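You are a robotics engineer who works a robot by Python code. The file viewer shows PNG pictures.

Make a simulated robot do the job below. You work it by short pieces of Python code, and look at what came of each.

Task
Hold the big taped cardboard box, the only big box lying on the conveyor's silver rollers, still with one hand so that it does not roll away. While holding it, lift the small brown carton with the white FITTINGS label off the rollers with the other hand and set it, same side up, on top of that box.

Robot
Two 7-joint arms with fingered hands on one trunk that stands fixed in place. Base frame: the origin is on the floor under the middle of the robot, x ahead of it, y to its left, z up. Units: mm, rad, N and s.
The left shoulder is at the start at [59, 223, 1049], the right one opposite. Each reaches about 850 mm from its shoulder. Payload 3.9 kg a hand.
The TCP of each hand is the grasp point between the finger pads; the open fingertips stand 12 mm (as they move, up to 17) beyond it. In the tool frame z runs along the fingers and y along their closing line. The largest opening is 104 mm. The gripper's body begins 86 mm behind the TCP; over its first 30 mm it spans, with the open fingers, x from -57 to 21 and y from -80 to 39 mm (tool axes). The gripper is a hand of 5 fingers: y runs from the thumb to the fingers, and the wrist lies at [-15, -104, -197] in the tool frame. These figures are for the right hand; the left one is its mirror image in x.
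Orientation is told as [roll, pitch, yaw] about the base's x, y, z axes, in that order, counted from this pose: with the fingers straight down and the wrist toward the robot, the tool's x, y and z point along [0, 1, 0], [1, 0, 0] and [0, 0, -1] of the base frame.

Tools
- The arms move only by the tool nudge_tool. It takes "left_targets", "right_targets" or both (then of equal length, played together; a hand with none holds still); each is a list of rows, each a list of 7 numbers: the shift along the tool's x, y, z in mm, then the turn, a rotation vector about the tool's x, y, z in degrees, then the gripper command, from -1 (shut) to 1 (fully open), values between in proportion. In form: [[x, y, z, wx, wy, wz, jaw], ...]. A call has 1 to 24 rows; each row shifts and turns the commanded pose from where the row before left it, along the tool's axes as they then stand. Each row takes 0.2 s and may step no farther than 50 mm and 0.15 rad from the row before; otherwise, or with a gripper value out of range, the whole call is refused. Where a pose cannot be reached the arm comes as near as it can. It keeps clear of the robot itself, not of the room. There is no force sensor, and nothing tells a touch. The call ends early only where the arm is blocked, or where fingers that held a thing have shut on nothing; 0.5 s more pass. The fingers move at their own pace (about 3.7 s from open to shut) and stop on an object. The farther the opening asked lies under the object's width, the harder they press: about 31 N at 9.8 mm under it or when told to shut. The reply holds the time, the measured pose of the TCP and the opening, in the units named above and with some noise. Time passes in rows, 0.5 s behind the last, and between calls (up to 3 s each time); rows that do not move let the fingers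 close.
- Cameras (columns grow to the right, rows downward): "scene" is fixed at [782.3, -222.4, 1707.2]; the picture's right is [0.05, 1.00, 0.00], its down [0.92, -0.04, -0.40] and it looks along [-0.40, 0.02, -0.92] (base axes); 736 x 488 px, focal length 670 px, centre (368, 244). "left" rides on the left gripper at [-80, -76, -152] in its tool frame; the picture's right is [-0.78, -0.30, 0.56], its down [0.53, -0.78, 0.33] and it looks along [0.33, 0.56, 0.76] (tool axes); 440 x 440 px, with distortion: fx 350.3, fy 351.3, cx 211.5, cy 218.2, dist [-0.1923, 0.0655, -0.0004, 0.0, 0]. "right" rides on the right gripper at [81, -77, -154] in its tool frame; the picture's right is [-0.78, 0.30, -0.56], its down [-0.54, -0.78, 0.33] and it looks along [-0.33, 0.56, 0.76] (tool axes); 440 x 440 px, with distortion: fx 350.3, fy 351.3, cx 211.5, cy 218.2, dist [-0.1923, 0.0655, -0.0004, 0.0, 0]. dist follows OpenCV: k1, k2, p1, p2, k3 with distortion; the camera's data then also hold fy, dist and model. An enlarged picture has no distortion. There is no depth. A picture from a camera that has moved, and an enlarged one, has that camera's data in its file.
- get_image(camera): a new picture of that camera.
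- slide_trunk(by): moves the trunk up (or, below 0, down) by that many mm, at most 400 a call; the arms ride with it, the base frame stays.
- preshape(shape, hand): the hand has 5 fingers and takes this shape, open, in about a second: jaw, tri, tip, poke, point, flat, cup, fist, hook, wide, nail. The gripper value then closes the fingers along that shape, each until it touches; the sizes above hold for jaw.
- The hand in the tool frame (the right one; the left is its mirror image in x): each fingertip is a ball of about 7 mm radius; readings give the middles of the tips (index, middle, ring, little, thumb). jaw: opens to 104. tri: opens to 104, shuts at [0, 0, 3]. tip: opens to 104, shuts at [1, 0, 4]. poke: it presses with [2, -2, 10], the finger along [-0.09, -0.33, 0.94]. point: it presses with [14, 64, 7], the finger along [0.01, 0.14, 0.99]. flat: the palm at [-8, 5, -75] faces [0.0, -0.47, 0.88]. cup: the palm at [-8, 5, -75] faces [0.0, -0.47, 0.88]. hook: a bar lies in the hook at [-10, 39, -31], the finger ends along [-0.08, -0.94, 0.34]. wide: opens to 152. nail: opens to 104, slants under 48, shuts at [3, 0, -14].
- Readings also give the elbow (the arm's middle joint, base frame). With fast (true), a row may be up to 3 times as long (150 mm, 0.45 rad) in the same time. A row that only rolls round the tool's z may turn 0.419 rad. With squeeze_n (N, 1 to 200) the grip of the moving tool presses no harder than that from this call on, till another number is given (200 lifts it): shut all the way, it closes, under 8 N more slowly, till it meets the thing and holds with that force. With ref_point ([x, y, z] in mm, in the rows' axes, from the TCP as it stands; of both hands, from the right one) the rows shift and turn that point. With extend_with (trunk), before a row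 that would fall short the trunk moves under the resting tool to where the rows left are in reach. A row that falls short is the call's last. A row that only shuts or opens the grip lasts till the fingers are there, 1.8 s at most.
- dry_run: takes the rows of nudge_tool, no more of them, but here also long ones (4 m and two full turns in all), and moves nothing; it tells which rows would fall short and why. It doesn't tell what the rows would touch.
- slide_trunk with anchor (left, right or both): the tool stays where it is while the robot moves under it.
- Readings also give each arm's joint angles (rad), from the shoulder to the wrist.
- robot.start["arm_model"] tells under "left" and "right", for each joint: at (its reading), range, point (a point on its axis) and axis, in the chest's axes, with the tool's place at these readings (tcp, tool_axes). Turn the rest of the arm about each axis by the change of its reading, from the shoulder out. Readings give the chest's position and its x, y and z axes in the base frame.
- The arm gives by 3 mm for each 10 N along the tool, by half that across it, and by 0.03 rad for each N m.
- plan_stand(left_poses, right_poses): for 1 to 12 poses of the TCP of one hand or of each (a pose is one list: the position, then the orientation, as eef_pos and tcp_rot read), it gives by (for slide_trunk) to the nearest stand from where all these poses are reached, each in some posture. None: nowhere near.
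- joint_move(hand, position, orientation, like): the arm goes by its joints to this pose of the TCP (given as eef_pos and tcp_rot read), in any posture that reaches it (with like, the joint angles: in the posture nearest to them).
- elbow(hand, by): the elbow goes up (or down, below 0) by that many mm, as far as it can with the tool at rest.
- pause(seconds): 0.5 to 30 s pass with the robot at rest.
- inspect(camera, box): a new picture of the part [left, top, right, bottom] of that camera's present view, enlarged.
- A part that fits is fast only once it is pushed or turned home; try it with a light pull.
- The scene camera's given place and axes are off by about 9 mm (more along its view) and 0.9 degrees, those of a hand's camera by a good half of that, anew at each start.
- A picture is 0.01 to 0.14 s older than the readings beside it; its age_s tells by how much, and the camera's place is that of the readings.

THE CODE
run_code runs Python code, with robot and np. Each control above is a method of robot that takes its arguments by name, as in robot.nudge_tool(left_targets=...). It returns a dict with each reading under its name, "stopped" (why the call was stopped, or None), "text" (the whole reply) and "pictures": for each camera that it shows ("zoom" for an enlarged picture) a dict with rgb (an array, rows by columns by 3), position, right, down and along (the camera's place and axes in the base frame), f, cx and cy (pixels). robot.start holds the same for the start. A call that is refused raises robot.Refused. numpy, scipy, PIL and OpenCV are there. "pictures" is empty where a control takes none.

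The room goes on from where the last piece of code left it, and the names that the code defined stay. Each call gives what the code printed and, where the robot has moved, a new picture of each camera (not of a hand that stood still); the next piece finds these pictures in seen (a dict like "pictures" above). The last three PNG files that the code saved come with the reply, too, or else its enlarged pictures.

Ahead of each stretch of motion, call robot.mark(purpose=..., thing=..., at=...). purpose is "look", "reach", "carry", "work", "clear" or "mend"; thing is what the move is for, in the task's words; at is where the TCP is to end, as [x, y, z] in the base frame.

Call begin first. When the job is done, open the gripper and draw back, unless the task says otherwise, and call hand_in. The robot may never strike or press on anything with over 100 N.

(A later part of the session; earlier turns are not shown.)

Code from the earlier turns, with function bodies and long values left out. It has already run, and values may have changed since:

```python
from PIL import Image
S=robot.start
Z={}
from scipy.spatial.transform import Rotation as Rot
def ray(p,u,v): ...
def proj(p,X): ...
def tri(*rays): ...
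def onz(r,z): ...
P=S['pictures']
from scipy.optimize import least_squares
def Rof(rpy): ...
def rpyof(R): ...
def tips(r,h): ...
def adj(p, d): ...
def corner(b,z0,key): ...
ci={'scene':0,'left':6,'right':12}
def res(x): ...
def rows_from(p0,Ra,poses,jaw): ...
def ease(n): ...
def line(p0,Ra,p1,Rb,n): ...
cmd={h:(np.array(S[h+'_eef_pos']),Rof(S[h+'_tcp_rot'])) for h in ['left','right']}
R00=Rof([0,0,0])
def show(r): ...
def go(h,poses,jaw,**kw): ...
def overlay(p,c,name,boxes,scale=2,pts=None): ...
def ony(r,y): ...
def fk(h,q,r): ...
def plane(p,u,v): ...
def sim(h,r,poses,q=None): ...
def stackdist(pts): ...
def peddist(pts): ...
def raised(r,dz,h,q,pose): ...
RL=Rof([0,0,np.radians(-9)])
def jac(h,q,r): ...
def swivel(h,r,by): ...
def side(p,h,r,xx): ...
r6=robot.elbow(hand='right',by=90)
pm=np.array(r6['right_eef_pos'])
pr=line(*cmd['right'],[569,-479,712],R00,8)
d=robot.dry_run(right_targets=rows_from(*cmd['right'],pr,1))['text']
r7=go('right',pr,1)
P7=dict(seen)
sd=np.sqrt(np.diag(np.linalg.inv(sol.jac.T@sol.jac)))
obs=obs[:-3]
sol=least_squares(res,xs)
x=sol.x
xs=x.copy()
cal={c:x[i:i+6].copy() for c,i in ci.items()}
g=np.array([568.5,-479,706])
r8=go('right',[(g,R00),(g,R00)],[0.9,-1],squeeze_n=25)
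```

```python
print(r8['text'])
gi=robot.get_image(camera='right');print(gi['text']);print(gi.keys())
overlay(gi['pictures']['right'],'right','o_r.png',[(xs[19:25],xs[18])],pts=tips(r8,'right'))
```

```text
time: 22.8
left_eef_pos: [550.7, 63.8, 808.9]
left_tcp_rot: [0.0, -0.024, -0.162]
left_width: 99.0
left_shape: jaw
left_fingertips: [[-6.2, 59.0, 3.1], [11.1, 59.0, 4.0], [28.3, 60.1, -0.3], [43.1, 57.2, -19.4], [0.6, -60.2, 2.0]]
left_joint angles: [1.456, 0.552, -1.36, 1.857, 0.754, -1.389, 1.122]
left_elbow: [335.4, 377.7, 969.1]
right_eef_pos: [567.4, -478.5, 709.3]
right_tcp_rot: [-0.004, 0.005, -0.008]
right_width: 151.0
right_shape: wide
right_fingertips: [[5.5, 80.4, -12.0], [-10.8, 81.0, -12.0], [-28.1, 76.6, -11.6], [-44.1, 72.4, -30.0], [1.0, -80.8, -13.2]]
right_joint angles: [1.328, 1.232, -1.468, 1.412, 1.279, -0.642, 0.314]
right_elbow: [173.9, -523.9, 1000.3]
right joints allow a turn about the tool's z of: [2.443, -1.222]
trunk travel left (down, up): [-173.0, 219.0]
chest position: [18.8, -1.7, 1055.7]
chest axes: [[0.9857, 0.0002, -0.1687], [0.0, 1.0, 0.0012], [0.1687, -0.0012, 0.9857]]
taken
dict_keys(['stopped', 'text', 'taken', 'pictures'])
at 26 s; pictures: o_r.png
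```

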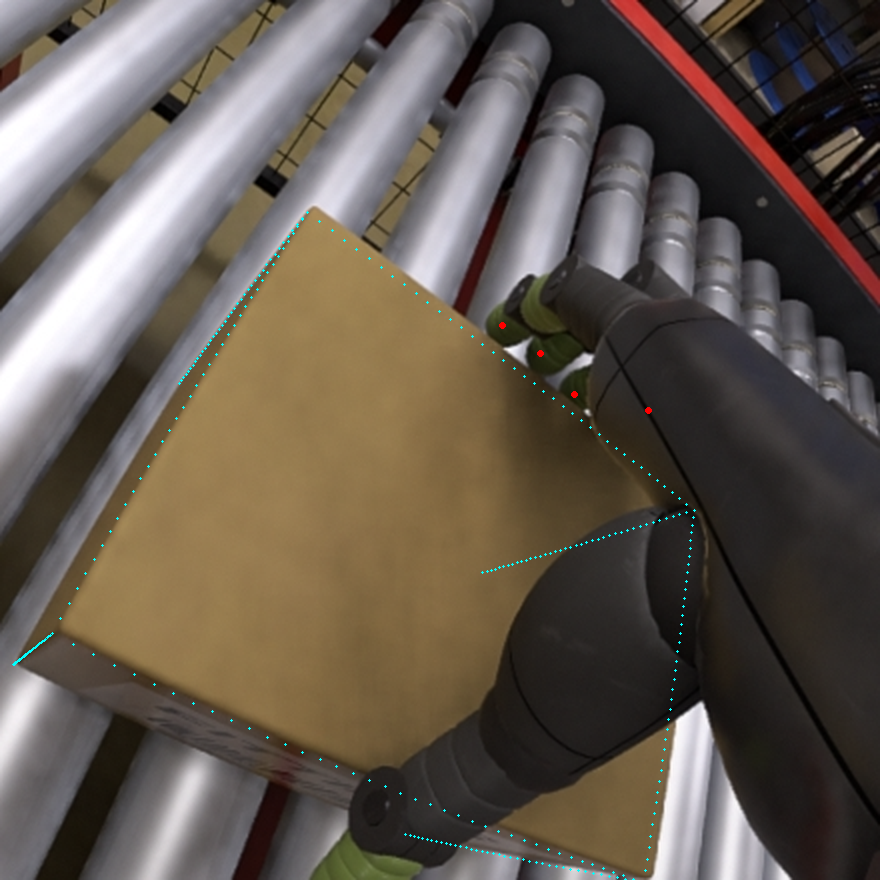

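```python
a=adj(Z['g'],cal['right']);b=adj(Z['gs'],cal['scene'])
Rr=Rof(r8['right_tcp_rot']);pr8=np.array(r8['right_eef_pos'])
for n,u,v in [('IP',(181,733),(750,175)),('DIP',(360,87),(755,772)),('PIP',(413,67),(740,692)),('idx tip',(342,128),(733,805)),('nr corner',(549,850),(372,237))]:
    X,e=tri(ray(a,u[0]/2,u[1]/2),ray(b,v[0]/2,v[1]/2));print(n,X,e,Rr.T@(X-pr8))
print(tips(r8,'right'))
print([corner(xs[19:25],xs[18],k) for k in ['nl','fl']])
Z['t1']=robot.inspect(camera='right',box=[150,340,250,440])['pictures']['zoom']
Z['t2']=robot.inspect(camera='right',box=[230,115,330,215])['pictures']['zoom']
Z['t3']=robot.inspect(camera='scene',box=[120,390,220,460])['pictures']['zoom']
for k in ['t1','t2','t3']:
    aa=(255*(Z[k]['rgb']/255.)**0.6).astype(np.uint8);im=Image.fromarray(aa);im.resize((im.width*2,im.height*2),Image.LANCZOS).save(f'z_{k}.png')
```

```text
IP [ 505.3  -470.54  738.96] [0.0, 0.0] [  7.35 -62.3  -29.38]
DIP [ 643.49 -464.9   738.68] [1.0, 1.0] [ 14.09  75.83 -29.81]
PIP [ 629.51 -462.31  762.92] [0.5, 0.5] [ 16.47  61.7  -53.99]
idx tip [ 648.15 -473.78  720.83] [0.6, 0.6] [  5.32  80.65 -11.95]
nr corner [ 512.3  -562.36  731.4 ] [0.4, 0.4] [-84.38 -54.54 -21.49]
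[[ 647.9  -473.6   720.88]
 [ 648.37 -489.9   720.94]
 [ 643.83 -507.17  720.63]
 [ 639.6  -523.06  739.11]
 [ 486.68 -476.8   722.9 ]]
[array([ 510.64, -404.74,  726.87]), array([ 629.86, -404.65,  726.87])]
at 30 s; pictures: z_t1.png, z_t2.png, z_t3.png
```

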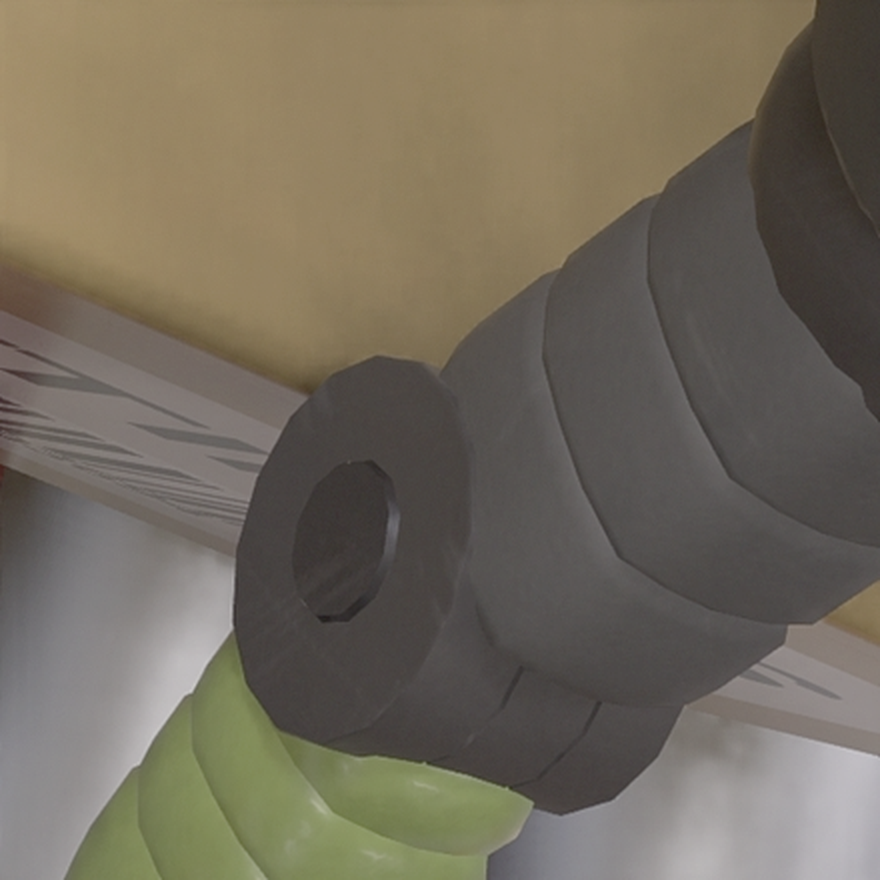

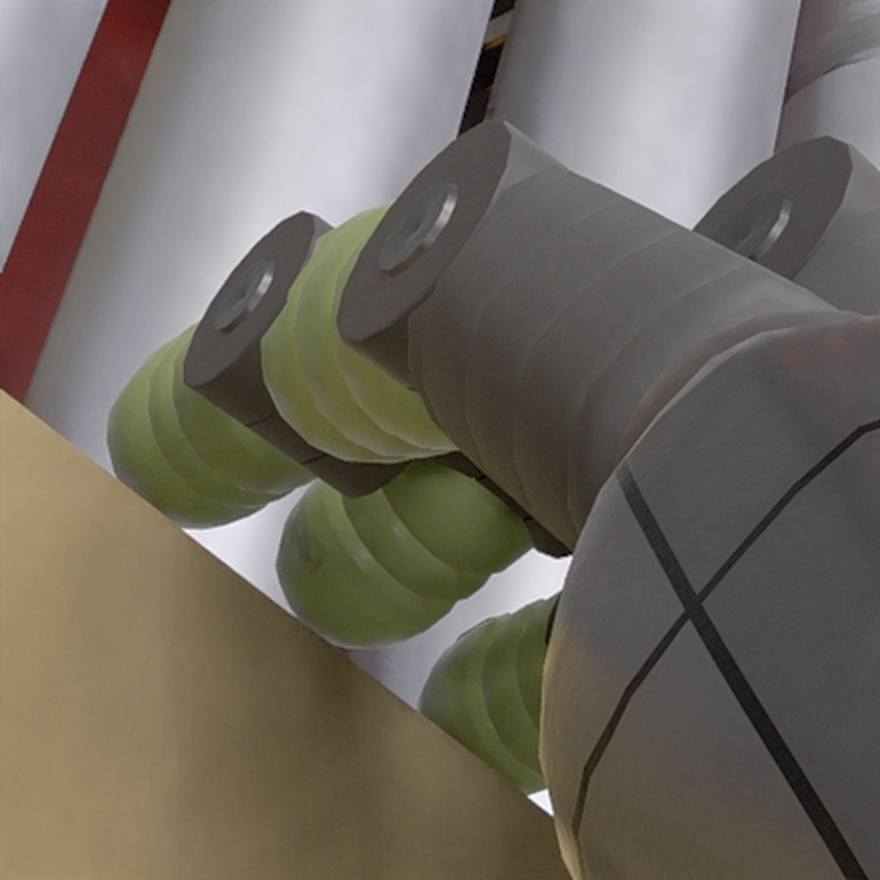

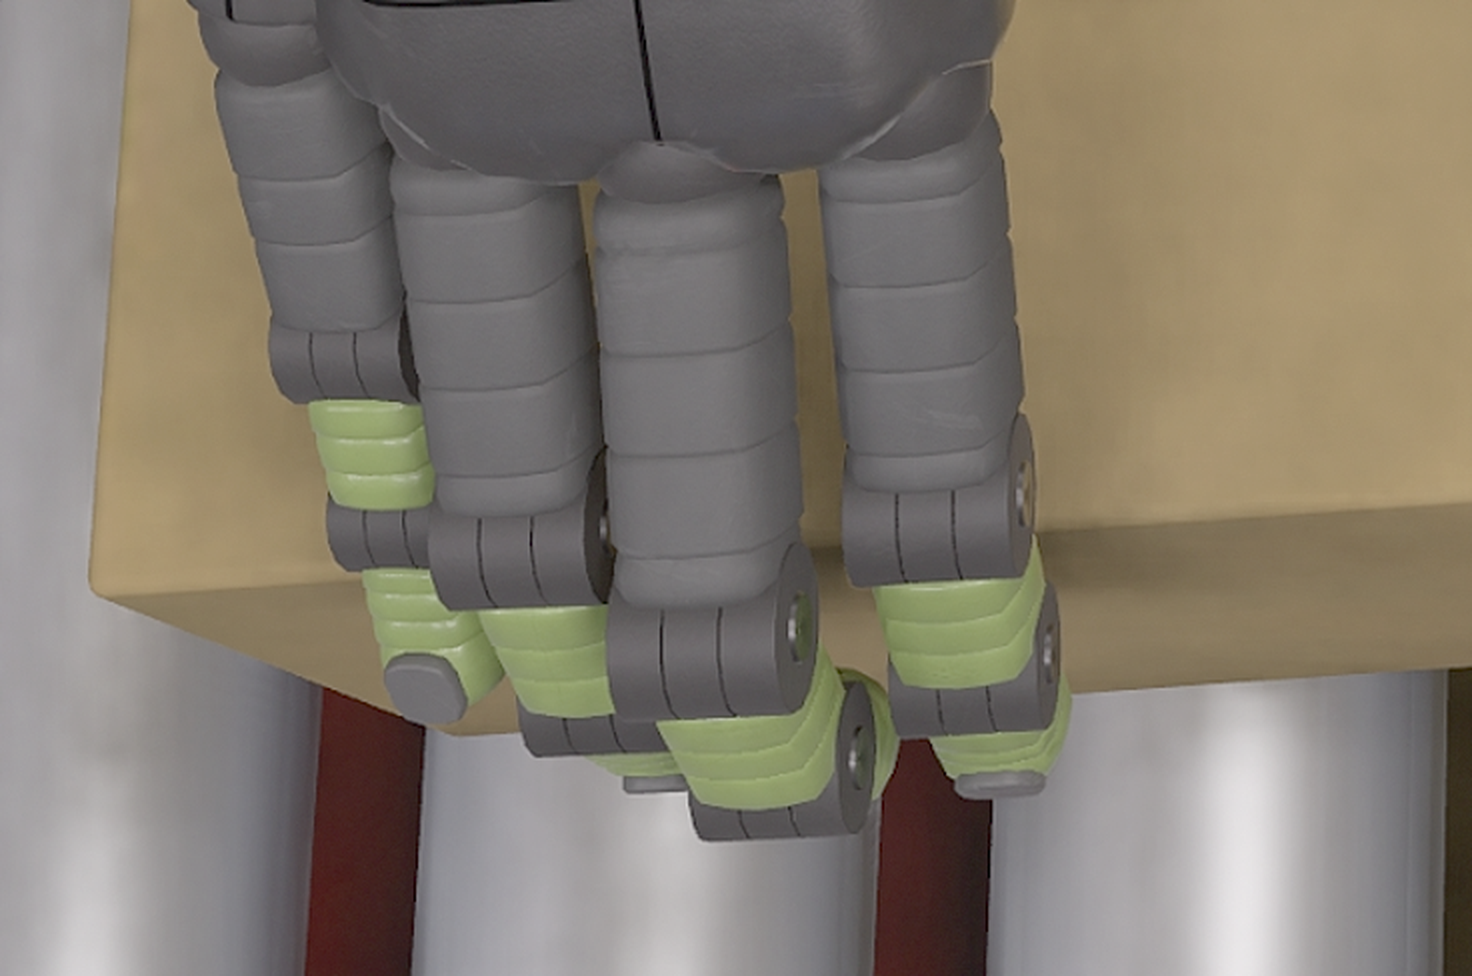

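```python
Rl=Rof(S['left_tcp_rot']);pl0=np.array(S['left_eef_pos'])
X,e=tri(ray(adj(Z['lb'],cal['left']),133/2,541/2),ray(adj(Z['slh'],cal['scene']),612/2,130/2));print('L jaw IP cap',Rl.T@(X-pl0),e)
for n,u,v in [('idx PIP',(342,372),(733,637)),('idx DIP',(380,383),(707,741))]:
    X,e=tri(ray(adj(P['left'],cal['left']),u[0]/2,u[1]/2),ray(adj(Z['slh'],cal['scene']),v[0]/2,v[1]/2));print('L jaw',n,Rl.T@(X-pl0),e)
Z['t4']=robot.inspect(camera='scene',box=[160,310,230,365])['pictures']['zoom']
Z['t5']=robot.inspect(camera='left',box=[150,300,290,440])['pictures']['zoom']
for k in ['t4','t5']:
    print(Z[k]['f'],Z[k]['cx'],Z[k]['cy'])
    aa=(255*(Z[k]['rgb']/255.)**0.6).astype(np.uint8);im=Image.fromarray(aa);im.resize((im.width*2,im.height*2),Image.LANCZOS).save(f'z_{k}.png')
Image.fromarray(np.concatenate([P['right']['rgb'][240:,130:370],P7['right']['rgb'][240:,130:370],gi['pictures']['right']['rgb'][240:,130:370]],1)).resize((1800,500),Image.LANCZOS).save('cmp.png')
```

```text
L jaw IP cap [-11.58 -53.46 -22.01] [0.4, 0.4]
L jaw idx PIP [-15.72  42.66 -36.58] [0.3, 0.3]
L jaw idx DIP [-14.11  51.87 -13.55] [0.1, 0.1]
5948.1 1903.0 -585.6
967.4 193.9 -227.8
at 32 s; pictures: z_t4.png, z_t5.png, cmp.png
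```

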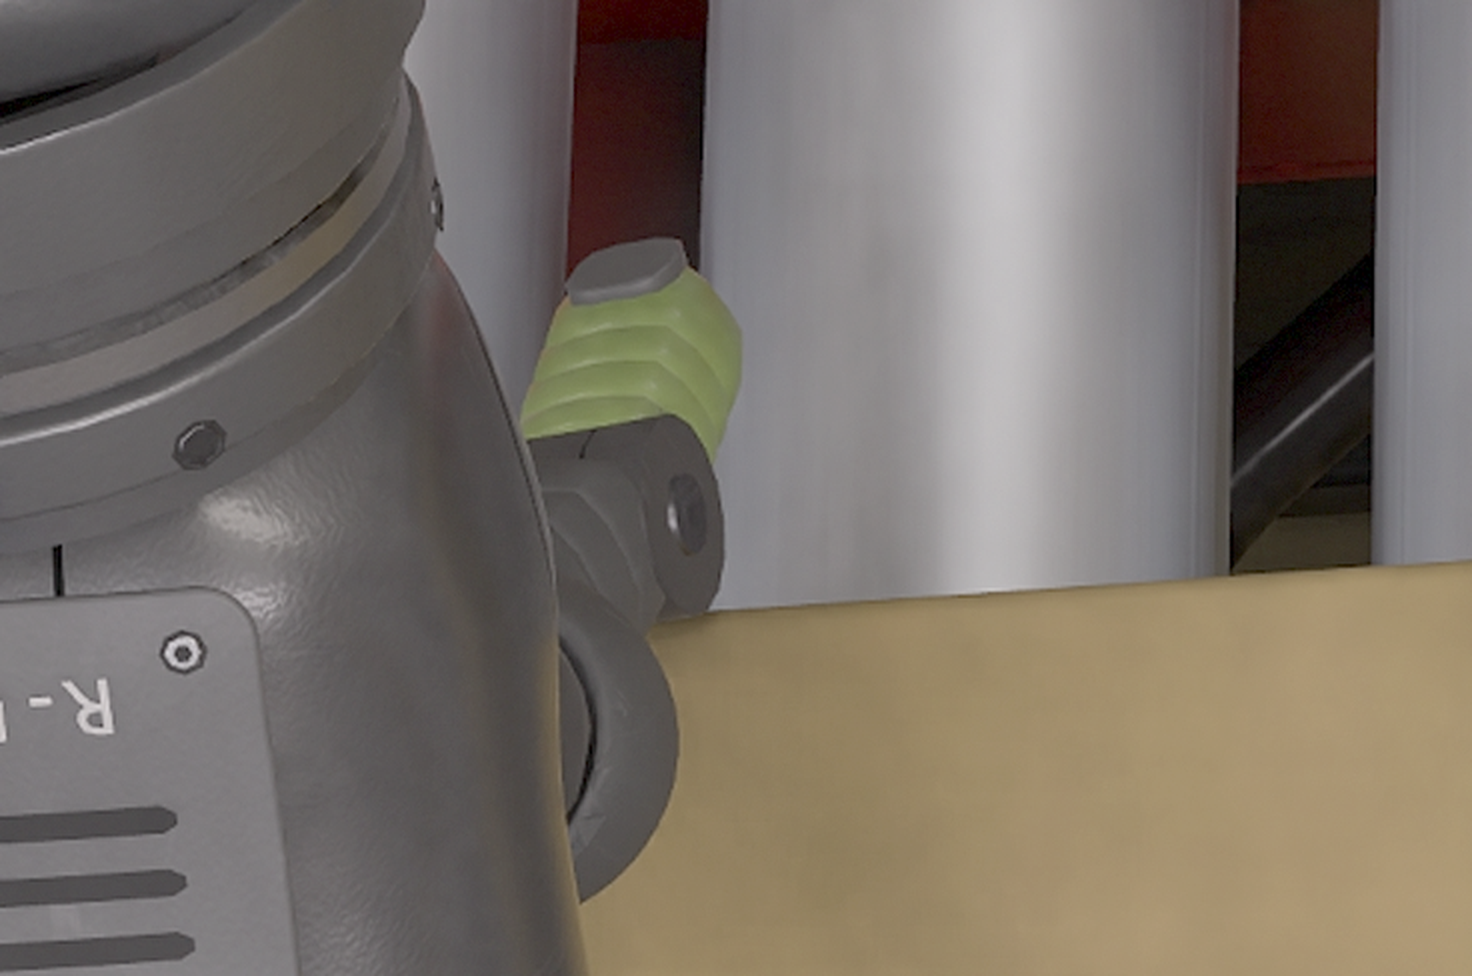

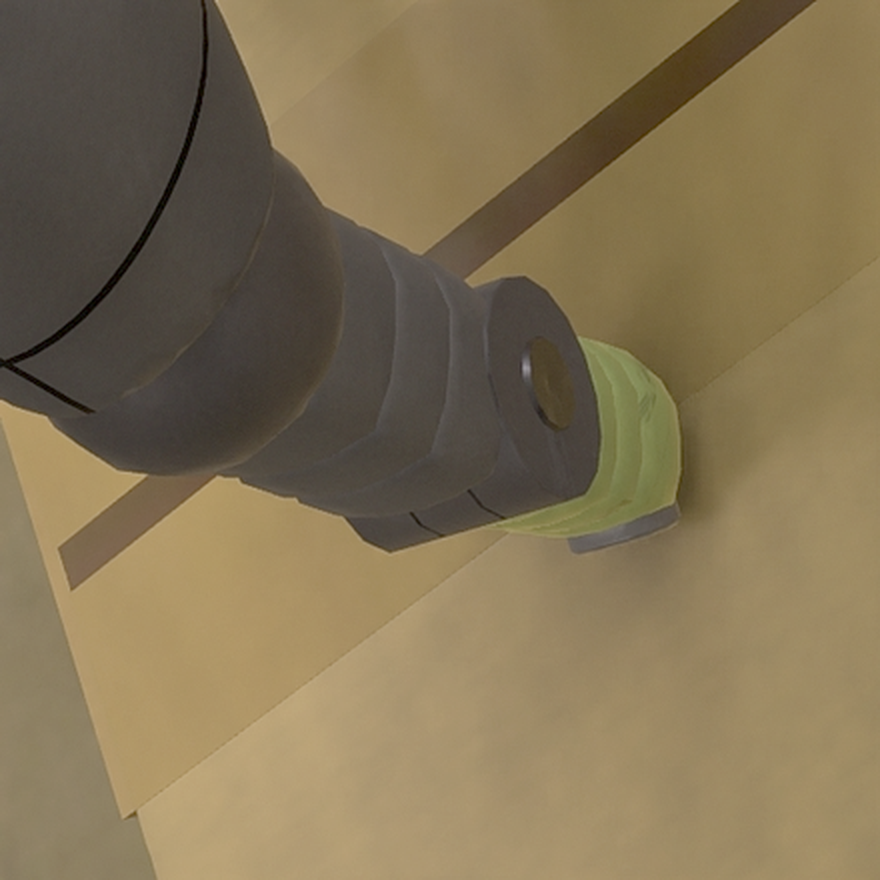

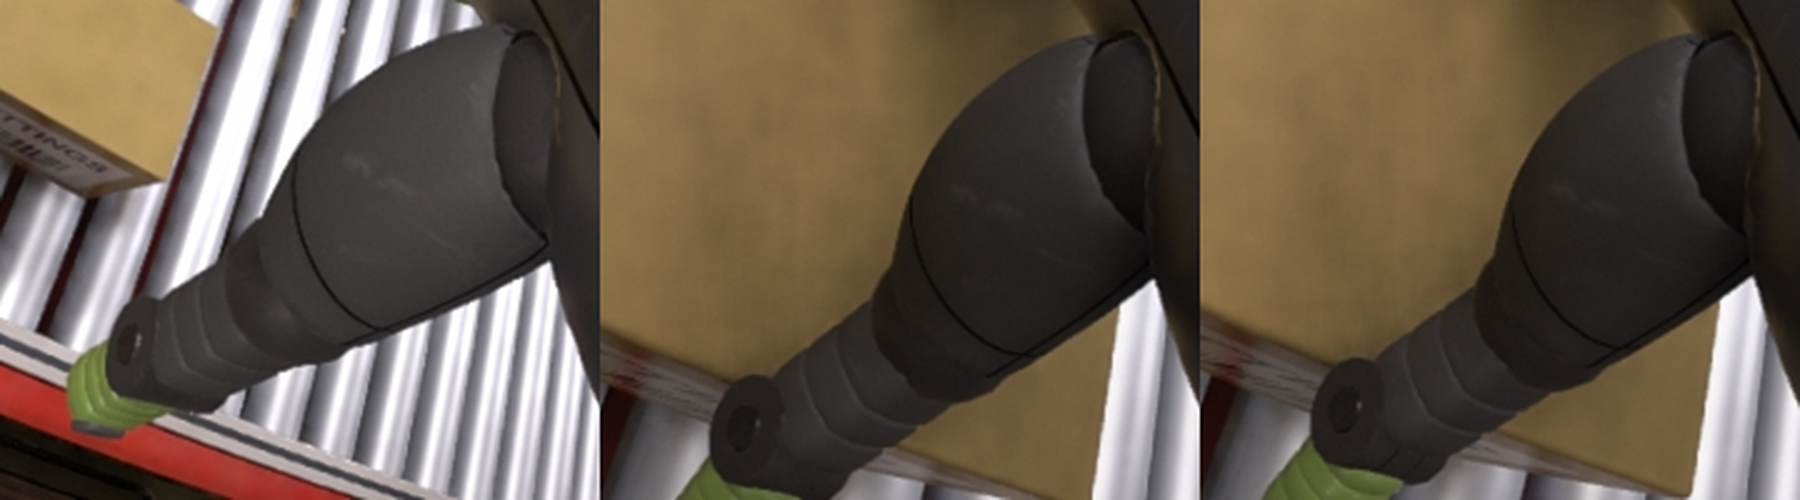

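```python
from scipy.ndimage import map_coordinates, gaussian_filter
DIM=xs[22:25].copy()
def cpt(pose,k):
    sx={'n':-1,'f':1}[k[0]];sy={'l':1,'r':-1}[k[1]]
    v=np.array([sx*DIM[0]/2,sy*DIM[1]/2,-DIM[2] if k.endswith('_b') else 0])
    return pose[:3]+Rot.from_rotvec(np.radians(pose[3:6])).apply(v)
def edgepts(p,c,pose,edges,rad=7):
    q=adj(p,cal[c]);im=gaussian_filter(p['rgb'].astype(float),(0.7,0.7,0));out=[]
    for a,b,t0,t1 in edges:
        for t in np.linspace(t0,t1,12):
            A,B=cpt(pose,a),cpt(pose,b);u=proj(q,[A+(B-A)*t,A+(B-A)*(t+0.01)]);d=u[1]-u[0];d/=np.linalg.norm(d);n=np.array([-d[1],d[0]])
            s=np.arange(-rad,rad,0.25);L=u[0]+s[:,None]*n
            if L.min()<1 or L[:,0].max()>im.shape[1]-2 or L[:,1].max()>im.shape[0]-2: continue
            v=np.stack([map_coordinates(im[...,k],[L[:,1],L[:,0]],order=1) for k in range(3)],1)
            gmag=gaussian_filter(np.linalg.norm(np.gradient(v,axis=0),axis=1),2);out.append((q,a,b,L[gmag.argmax()]+0.5))
    return out
def fitpose(E,pose,tilt=5):
    rr=[(ray(q,*u),a,b,q['f']) for q,a,b,u in E]
    def f(ps):
        r=[]
        for (o,d),a,b,ff in rr:
            n=np.cross(cpt(ps,a)-o,cpt(ps,b)-o);r.append(ff*d@n/np.linalg.norm(n))
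        return np.r_[r,ps[3:5]/tilt]
    s=least_squares(f,pose,loss='soft_l1',f_scale=0.7);return s.x,np.sqrt(np.mean(s.fun**2))
pg=gi['pictures']['right']
pose=np.array([570.3,-484.7,727,0,0,0.])
ED=[('fl','fr',0.03,0.28),('nl','fl',0.05,0.7),('nl','nr',0.03,0.42),('nl','nr',0.75,0.9),('nr','fr',0.04,0.35),('nl_b','fl_b',0.1,0.9),('nl_b','nr_b',0.05,0.7)]
for it in range(2):
    E=edgepts(pg,'right',pose,ED,rad=5 if it==0 else 3);pose,e=fitpose(E,pose,tilt=0.5);print(pose,e)
for k in ['nl','nr','fl','fr']: print(k,Rr.T@(cpt(pose,k)-pr8))
print(Rr.T@(pg['position']-pr8))
```

```text
[ 570.54 -485.06  729.9     0.14    0.13   -0.66] 1.6639057326450024
[ 570.66 -485.03  729.85    0.14    0.16   -0.56] 1.028414385737526
nl [ 73.52 -56.26 -20.93]
nr [-86.47 -56.54 -19.89]
fl [ 73.3   62.97 -21.19]
fr [-86.69  62.68 -20.15]
[  80.17  -77.22 -154.74]
at 32 s; pictures: none, as the robot has not moved
```

```python
g=np.array([567.5,-479,717.5])
robot.mark(purpose='mend',thing='small brown carton with the FITTINGS label',at=[float(v) for v in g])
r9=go('right',[(g-[0,0,5],R00),(g,R00),(g,R00)],[0.9,0.9,-1])
def look(r,box=[90,310,290,470]):
    Z['g']=robot.get_image(camera='right')['pictures']['right']
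    Z['gs']=robot.inspect(camera='scene',box=box)['pictures']['zoom']
    overlay(Z['g'],'right','z_g.png',[],pts=tips(r,'right'))
    overlay(Z['gs'],'scene','z_gs.png',[(xs[19:25],xs[18])],pts=tips(r,'right'))
look(r9)
```

```text
stopped None t 36.1
left [551.0, 63.9, 809.0] [0.001, -0.02, -0.163] w 95.3 cmd [550.    66.   803.13] q [1.456, 0.553, -1.36, 1.855, 0.757, -1.389, 1.121] elbow [335.4, 377.7, 969.1]
   tips [[-6.2, 59.0, 3.1], [11.1, 59.0, 4.0], [28.3, 60.1, -0.3], [43.1, 57.2, -19.4], [-1.5, -55.8, 2.5]]
right [566.0, -480.2, 718.1] [-0.001, -0.006, -0.003] w 123.2 cmd [ 567.5 -479.   717.5] q [1.337, 1.25, -1.457, 1.436, 1.279, -0.654, 0.316] elbow [172.3, -531.1, 1004.0]
   tips [[6.3, 69.4, -3.9], [-11.4, 68.1, -1.9], [-28.4, 69.1, -6.0], [-42.8, 59.8, -21.0], [-0.2, -59.7, -0.1]]
chest [19.0, -2.0, 1055.6]
at 38 s; pictures: scene, right, left, z_g.png, z_gs.png
```

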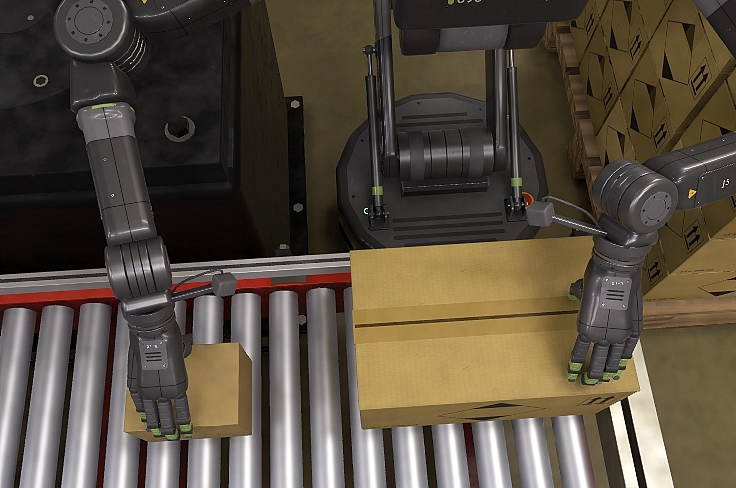

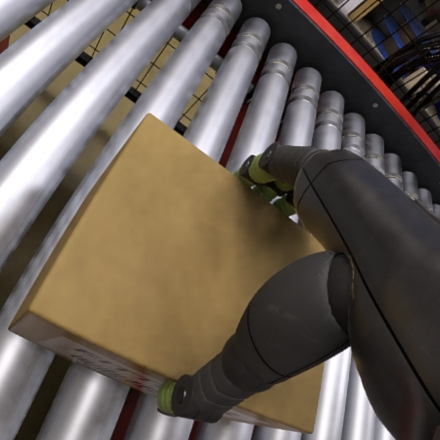

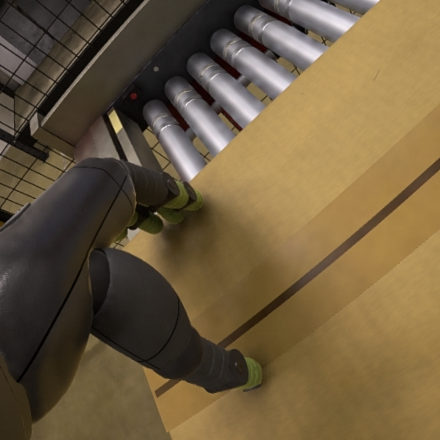

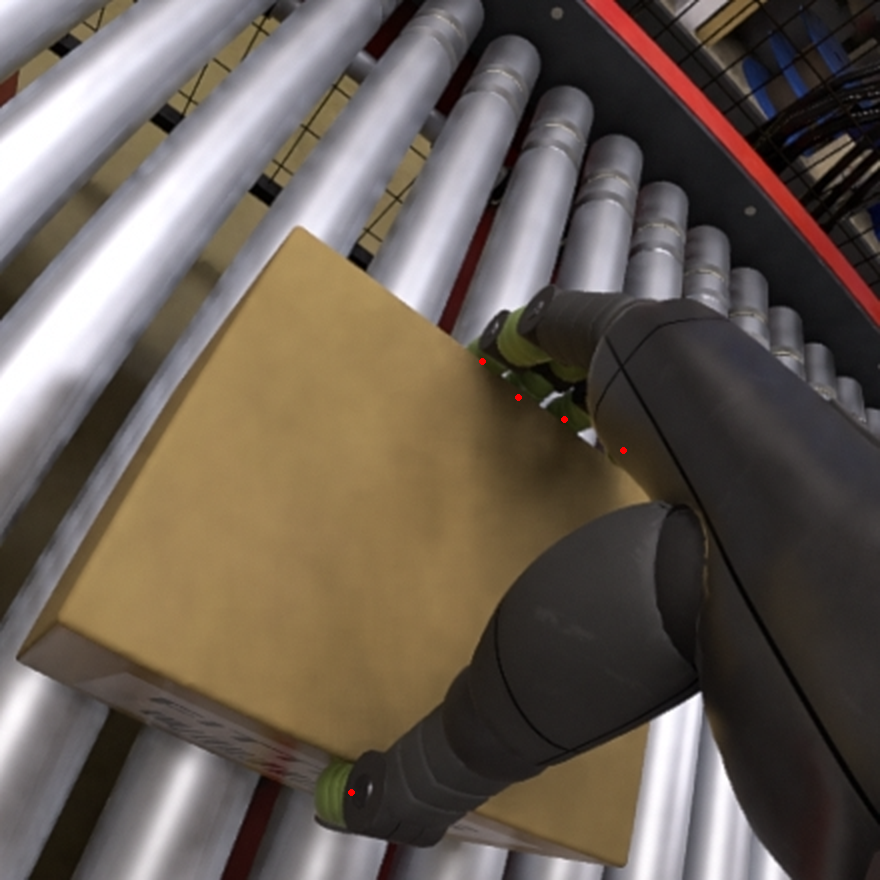

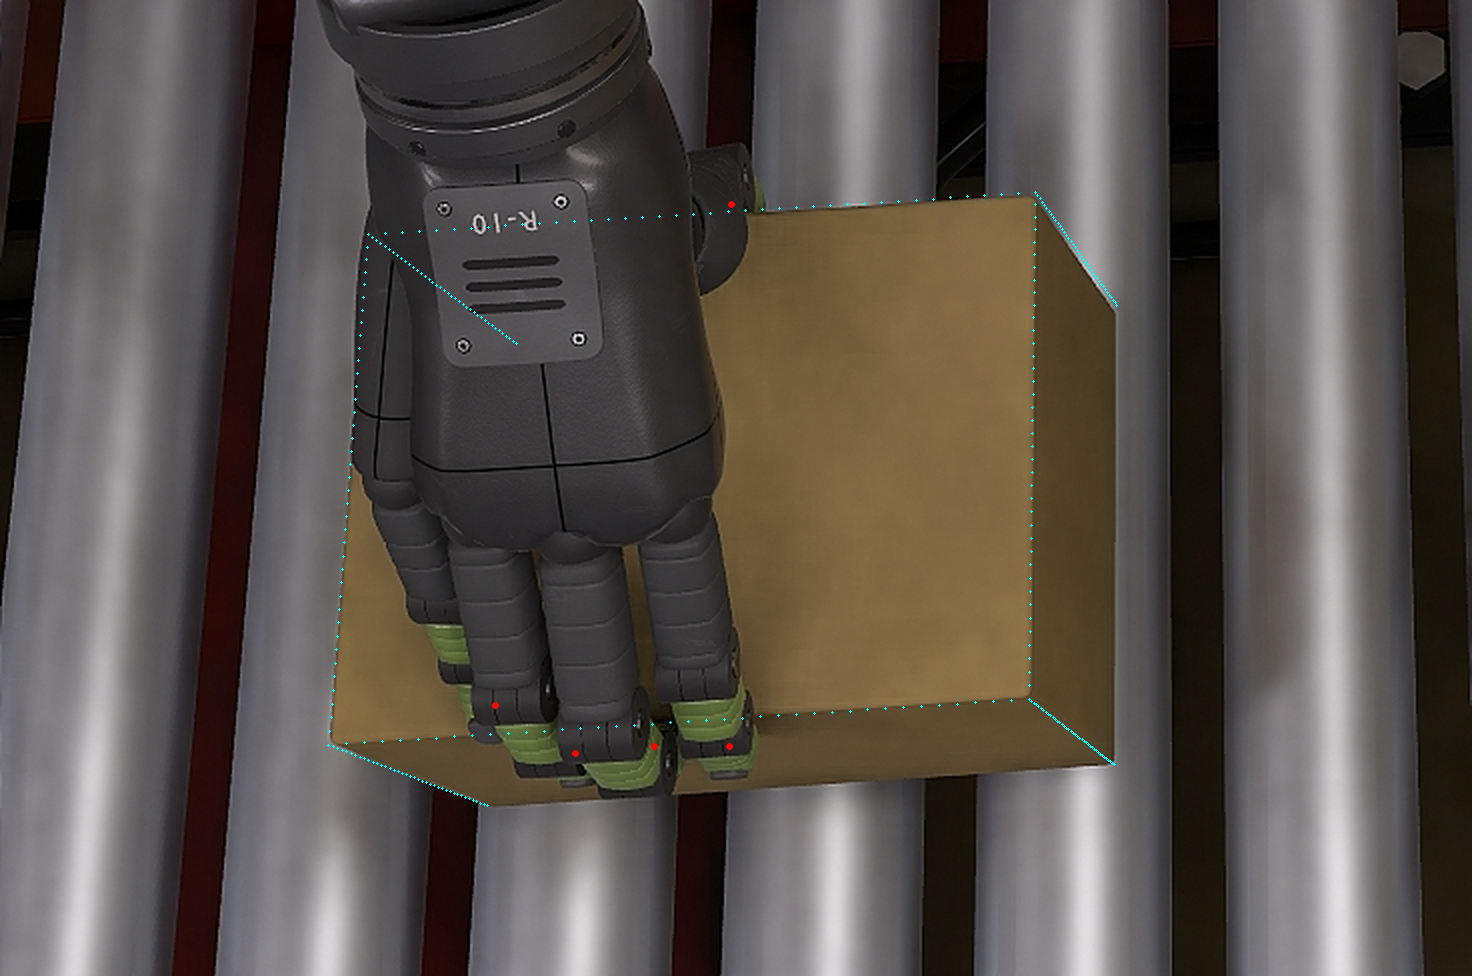

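```python
def relpose(p,r,rel):
    Rt=Rof(r['right_tcp_rot']);pt=np.array(r['right_eef_pos'])
    pose=np.r_[pt+Rt@rel[0],np.degrees(Rot.from_matrix(Rt@rel[1]).as_rotvec())]
    for it in range(3):
        E=edgepts(p,'right',pose,ED2,rad=[6,3,2][it]);pose,e=fitpose(E,pose,tilt=3)
    rel=(Rt.T@(pose[:3]-pt),Rt.T@Rot.from_rotvec(np.radians(pose[3:])).as_matrix())
    print('carton top centre/rot',pose,'rms',round(e,2),'in tool',rel[0]);return pose,rel
ED2=[('fl','fr',0.03,0.3),('nl','fl',0.05,0.6),('nl','nr',0.03,0.38),('nl','nr',0.7,0.9),('nr','fr',0.04,0.3),('nl_b','fl_b',0.1,0.9),('nl_b','nr_b',0.05,0.65)]
rel=(np.array([-5,4.5,-11.5]),R00.T)
pose9,rel9=relpose(Z['g'],r9,rel)
robot.mark(purpose='carry',thing='small brown carton with the FITTINGS label',at=[514,-117,908])
r10=go('right',[(g+[0,0,z],R00) for z in (3,9,17,26,32)],-1)
p10=robot.get_image(camera='right')['pictures']['right']
pose10,rel10=relpose(p10,r10,rel9)
```

```text
carton top centre/rot [ 571.23 -483.62  728.43   -0.05    0.53    0.12] rms 0.69 in tool [ -3.42   5.31 -10.29]
stopped None t 40.0
left [551.3, 63.6, 809.2] [0.002, -0.024, -0.161] w 93.4 cmd [550.    66.   803.13] q [1.456, 0.555, -1.358, 1.862, 0.754, -1.391, 1.124] elbow [338.0, 378.8, 971.9]
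   tips [[-6.2, 59.0, 3.1], [11.1, 59.0, 4.0], [28.3, 60.1, -0.3], [43.1, 57.2, -19.4], [-1.1, -56.3, 1.3]]
right [565.4, -479.5, 749.7] [-0.002, 0.0, -0.005] w 121.7 cmd [ 567.5 -479.   749.5] q [1.382, 1.278, -1.422, 1.475, 1.299, -0.74, 0.302] elbow [164.6, -531.0, 1012.3]
   tips [[5.3, 67.3, -4.0], [-11.4, 68.1, -1.9], [-27.9, 68.3, -5.9], [-42.5, 62.0, -22.5], [-0.2, -59.7, -0.1]]
chest [20.8, -1.8, 1055.0]
carton top centre/rot [ 571.72 -483.24  759.29   -1.16    0.57   -0.27] rms 0.55 in tool [-3.73  6.34 -9.58]
at 41 s; pictures: scene, right
```

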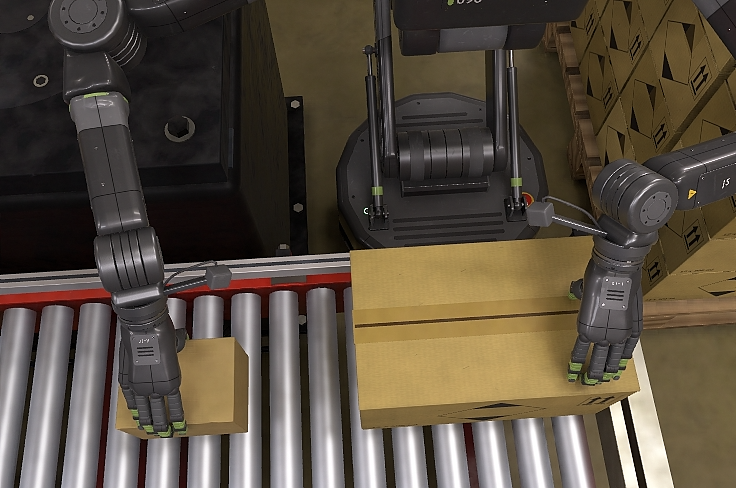

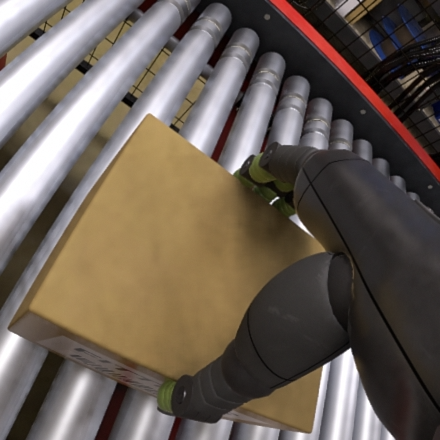

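```python
from scipy.interpolate import BSpline
def curve(ctrl,n):
    ctrl=np.array(ctrl,float);k=min(3,len(ctrl)-1)
    t=np.r_[[0]*k,np.linspace(0,1,len(ctrl)-k+1),[1]*k]
    X=BSpline(t,ctrl,k)(np.linspace(0,1,600));s=np.r_[0,np.cumsum(np.linalg.norm(np.diff(X,axis=0),axis=1))]
    return np.stack([np.interp(ease(n)*s[-1],s,X[:,i]) for i in range(3)],1)
p0=cmd['right'][0]
X=curve([p0,[567.5,-479,840],[560,-450,950],[535,-300,952],[516,-150,948],[514,-119,944],[514,-119,919]],20)
pr=[(p,R00) for p in X]
for p,(q,pts) in zip(X,sim('right',r10,pr)): print(p,'side gap',round(-233.6-(p[1]+77)),'over top',round(p[2]-110-799),'ped',round(peddist(pts)))
assert all((-233.6-(p[1]+77))>25 or p[2]-909>9 for p in X)
d=robot.dry_run(right_targets=rows_from(*cmd['right'],pr,-1))['text'];print(d)
assert d.startswith('every row')
pose10,rel10=relpose(robot.get_image(camera='right')['pictures']['right'],r10,rel10)
assert rel10[0][2]<-8
robot.mark(purpose='carry',thing='small brown carton with the FITTINGS label',at=[513,-119,908])
r11=go('right',pr,-1)
p11=robot.get_image(camera='right')['pictures']['right']
pose11,rel11=relpose(p11,r11,rel10)
```

```text
[ 567.5  -478.99  753.3 ] side gap 168 over top -156 ped 131
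[ 567.47 -478.87  764.16] side gap 168 over top -145 ped 138
[ 567.33 -478.34  781.3 ] side gap 168 over top -128 ped 148
[ 566.98 -476.88  803.9 ] side gap 166 over top -105 ped 162
[ 566.21 -473.65  831.06] side gap 163 over top -78 ped 177
[ 564.75 -467.19  861.62] side gap 157 over top -47 ped 184
[ 562.14 -454.87  893.59] side gap 144 over top -15 ped 190
[ 557.8  -432.75  922.4 ] side gap 122 over top 13 ped 196
[ 551.92 -399.94  940.9 ] side gap 89 over top 32 ped 198
[ 545.61 -362.22  948.89] side gap 52 over top 40 ped 199
[ 539.54 -323.62  950.98] side gap 13 over top 42 ped 201
[ 533.93 -285.68  950.88] side gap -25 over top 42 ped 202
[ 528.87 -249.24  950.33] side gap -61 over top 41 ped 204
[ 524.42 -215.11  949.5 ] side gap -95 over top 41 ped 206
[ 520.61 -184.07  948.43] side gap -127 over top 39 ped 208
[ 517.54 -156.92  947.06] side gap -154 over top 38 ped 211
[ 515.31 -134.7   943.62] side gap -176 over top 35 ped 213
[ 514.19 -121.68  933.29] side gap -189 over top 24 ped 211
[ 514.01 -119.13  922.79] side gap -191 over top 14 ped 207
[ 514. -119.  919.] side gap -192 over top 10 ped 205
every row is in reach
right fingertips at the last pose, as now bent (base frame): [[582.0, -112.0, 922.0], [582.0, -129.0, 919.0], [582.0, -146.0, 923.0], [576.0, -161.0, 940.0], [454.0, -118.0, 918.0]]
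carton top centre/rot [ 571.72 -483.04  758.77   -0.95    0.83   -0.42] rms 0.52 in tool [-3.53  6.34 -9.06]
stopped None t 48.5
left [550.6, 63.8, 808.6] [-0.001, -0.018, -0.163] w 93.4 cmd [550.    66.   803.13] q [1.457, 0.552, -1.358, 1.862, 0.759, -1.395, 1.124] elbow [336.2, 376.6, 970.6]
   tips [[-6.2, 59.0, 3.1], [10.5, 60.0, 2.9], [28.3, 60.1, -0.3], [43.1, 57.2, -19.4], [0.2, -57.5, 0.0]]
right [513.2, -117.8, 917.4] [-0.004, 0.001, -0.006] w 120.8 cmd [ 514. -119.  919.] q [1.794, 0.695, -1.405, 2.03, 1.066, -1.573, 1.3] elbow [319.4, -418.4, 1063.9]
   tips [[5.3, 67.3, -4.0], [-10.5, 68.0, -1.0], [-26.7, 67.9, -5.5], [-42.5, 62.0, -22.5], [-0.2, -59.7, -0.1]]
chest [20.7, -0.6, 1053.9]
carton top centre/rot [ 518.84 -123.88  925.41   -2.22    0.41   -0.86] rms 0.87 in tool [-6.08  5.67 -7.99]
at 49 s; pictures: scene, right
```

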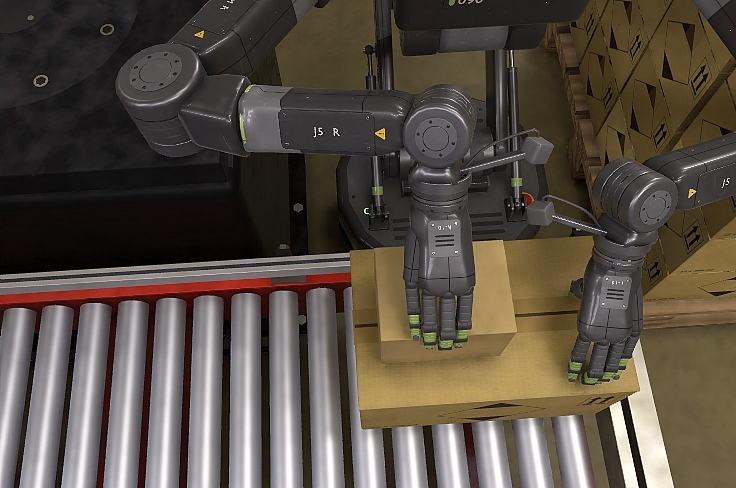

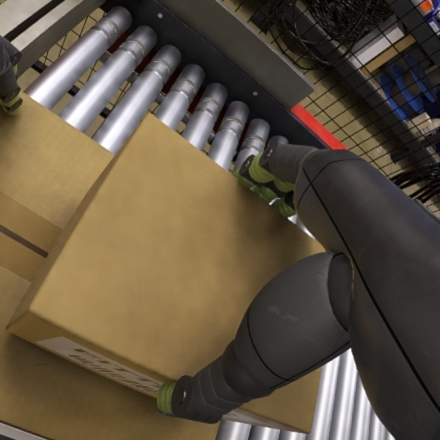

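```python
robot.mark(purpose='carry',thing='small brown carton with the FITTINGS label',at=[514,-119,909])
r12=go('right',[(np.array([514,-119,z]),R00) for z in (916,912.5,910.5,909.5)],-1)
p12=robot.get_image(camera='right')['pictures']['right']
pose12,rel12=relpose(p12,r12,rel11)
assert pose12[2]<920.5
robot.mark(purpose='clear',thing='small brown carton with the FITTINGS label',at=[514,-119,909])
r13=go('right',[cmd['right']],1)
```

```text
stopped None t 51.7
left [551.0, 64.0, 809.1] [-0.001, -0.02, -0.163] w 94.8 cmd [550.    66.   803.13] q [1.457, 0.552, -1.358, 1.861, 0.757, -1.393, 1.122] elbow [336.2, 376.6, 970.6]
   tips [[-6.2, 59.0, 3.1], [11.3, 59.2, 4.1], [28.3, 60.1, -0.3], [43.1, 57.2, -19.4], [-0.8, -55.7, 2.2]]
right [513.0, -116.1, 907.9] [-0.004, -0.003, -0.006] w 120.7 cmd [ 514.  -119.   909.5] q [1.775, 0.698, -1.415, 2.04, 1.042, -1.562, 1.309] elbow [321.9, -419.6, 1060.6]
   tips [[5.3, 67.3, -4.0], [-11.3, 68.0, -1.6], [-27.3, 67.6, -5.1], [-42.5, 62.0, -22.5], [-0.2, -59.7, -0.1]]
chest [20.6, -0.4, 1053.9]
carton top centre/rot [ 518.74 -124.69  916.94   -1.78   -0.27   -1.91] rms 1.04 in tool [-8.6   5.82 -8.98]
stopped None t 54.4
left [551.1, 63.9, 808.9] [0.002, -0.024, -0.162] w 93.7 cmd [550.    66.   803.13] q [1.457, 0.552, -1.358, 1.861, 0.754, -1.391, 1.124] elbow [338.3, 377.3, 968.7]
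   tips [[-6.2, 59.0, 3.1], [11.3, 59.2, 4.1], [28.3, 60.1, -0.3], [43.1, 57.2, -19.4], [-1.2, -56.1, 1.7]]
right [512.9, -116.2, 907.5] [-0.004, -0.001, -0.006] w 151.8 cmd [ 514.  -119.   909.5] q [1.773, 0.698, -1.414, 2.037, 1.042, -1.562, 1.309] elbow [322.9, -416.0, 1059.5]
   tips [[5.6, 82.3, -13.6], [-10.9, 82.9, -12.8], [-27.7, 82.3, -17.0], [-45.9, 77.1, -37.8], [-0.1, -83.1, -15.0]]
chest [20.6, -0.4, 1053.8]
at 55 s; pictures: scene, right
```

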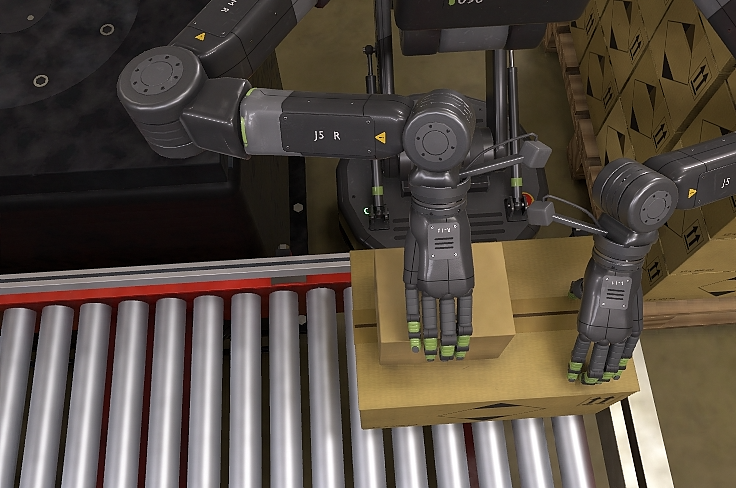

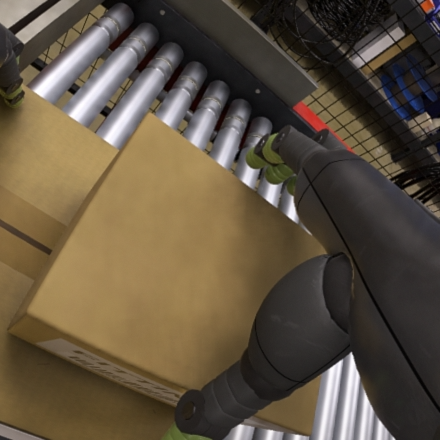

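```python
p0=cmd['right'][0]
pr=[(p,R00) for p in curve([p0,p0+[0,0,60],[514,-160,1020],[514,-270,1035]],8)]
print([round(peddist(p)) for q,p in sim('right',r13,pr)])
l0=cmd['left'][0]
pl=[(l0+[0,0,z],RL) for z in (4,11,26,55,90,120,140,147)]
sdl=[round(stackdist(p)) for q,p in sim('left',r13,pl)];print(sdl);assert min(sdl)>=50
for h,pp_ in (('right',pr),('left',pl)):
    d=robot.dry_run(**{h+'_targets':rows_from(*cmd[h],pp_,1)})['text'];print(d)
    if h=='right': assert d.startswith('every row')
robot.mark(purpose='clear',thing='small brown carton with the FITTINGS label',at=[514,-270,1035])
r14=go('right',pr,1)
assert r14['stopped'] is None
assert robot.dry_run(left_targets=rows_from(*cmd['left'],pl,1))['text'].startswith('every row')
robot.mark(purpose='clear',thing='big taped cardboard box',at=[float(v) for v in pl[-1][0]])
r15=go('left',pl,1)
```

```text
[210, 218, 225, 227, 226, 223, 221, 220]
[57, 58, 59, 62, 66, 70, 74, 75]
every row is in reach
right fingertips at the last pose, as now bent (base frame): [[595.0, -263.0, 1049.0], [596.0, -280.0, 1048.0], [596.0, -297.0, 1052.0], [591.0, -315.0, 1073.0], [430.0, -268.0, 1050.0]]
every row is in reach
left fingertips at the last pose, as now bent (base frame): [[606.0, 50.0, 947.0], [609.0, 67.0, 946.0], [613.0, 84.0, 950.0], [613.0, 99.0, 969.0], [494.0, 75.0, 949.0]]
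stopped None t 59.6
left [551.3, 63.6, 808.6] [0.002, -0.024, -0.162] w 92.7 cmd [550.    66.   803.13] q [1.459, 0.552, -1.356, 1.862, 0.757, -1.395, 1.122] elbow [339.8, 377.0, 970.4]
   tips [[-6.2, 59.0, 3.1], [11.3, 59.2, 4.1], [28.3, 60.1, -0.3], [43.1, 57.2, -19.4], [-0.1, -55.7, 1.3]]
right [511.5, -270.2, 1034.8] [-0.002, -0.001, -0.006] w 151.8 cmd [ 514. -270. 1035.] q [1.974, 1.026, -1.237, 1.904, 1.358, -1.616, 0.84] elbow [240.0, -492.1, 1097.2]
   tips [[5.6, 82.3, -13.6], [-10.9, 82.9, -12.8], [-27.7, 82.3, -17.0], [-45.9, 78.5, -38.3], [-0.1, -83.1, -15.0]]
chest [20.3, -1.1, 1053.4]
stopped None t 62.9
left [550.1, 63.8, 948.7] [0.002, 0.002, -0.163] w 98.9 cmd [550.    66.   950.13] q [1.702, 0.506, -1.196, 1.813, 1.04, -1.614, 1.028] elbow [355.0, 365.2, 1046.3]
   tips [[-6.2, 59.0, 3.1], [11.3, 59.2, 4.1], [28.3, 60.1, -0.3], [43.1, 57.2, -19.4], [-0.4, -60.6, 0.9]]
right [511.9, -270.5, 1034.8] [-0.004, -0.001, -0.006] w 151.8 cmd [ 514. -270. 1035.] q [1.974, 1.028, -1.236, 1.908, 1.358, -1.618, 0.841] elbow [238.0, -495.1, 1098.0]
   tips [[5.6, 82.3, -13.6], [-10.9, 82.9, -12.8], [-27.7, 82.3, -17.0], [-45.9, 78.5, -38.3], [-0.1, -83.1, -15.0]]
chest [21.8, -1.6, 1053.7]
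at 63 s; pictures: scene, right, left
```

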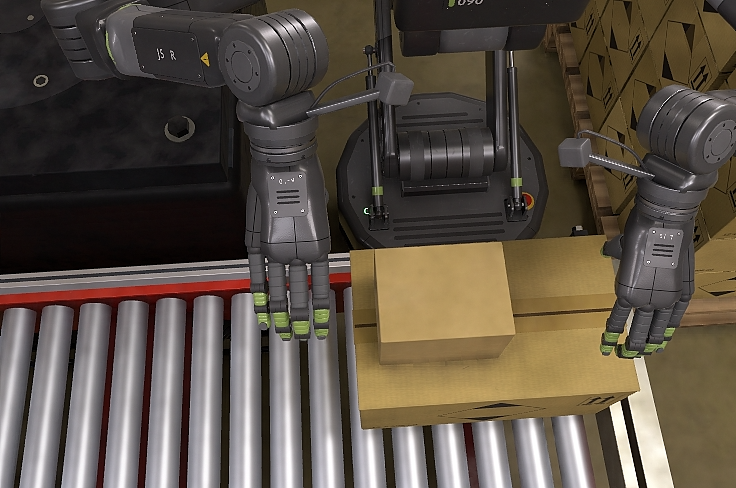

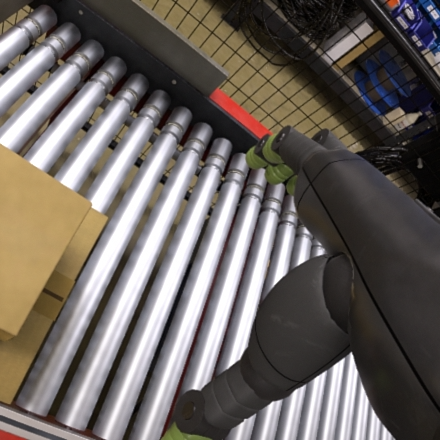

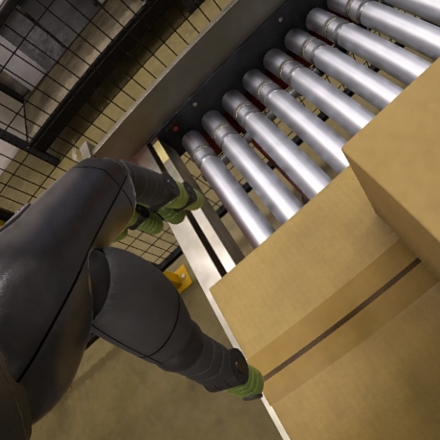

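```python
zf=robot.inspect(camera='scene',box=[335,215,665,445])['pictures']['zoom']
ps=adj(seen['scene'],cal['scene'])
C=np.array([onz(ray(ps,*u),917.5) for u in [(374,248),(502,241),(515,333),(380,342)]]);print(C,C.mean(0))
print([corner(xs[25:31],xs[18],k) for k in ['nr','fl']])
overlay(zf,'scene','final.png',[(xs[25:31],xs[18])])
```

```text
[[ 454.18 -202.62  917.5 ]
 [ 455.14  -42.51  917.5 ]
 [ 573.42  -43.71  917.5 ]
 [ 574.07 -203.41  917.5 ]] [ 514.2  -123.06  917.5 ]
[array([ 406.98, -234.  ,  799.08]), array([630.22, 136.94, 799.08])]
at 63 s; pictures: final.png
```

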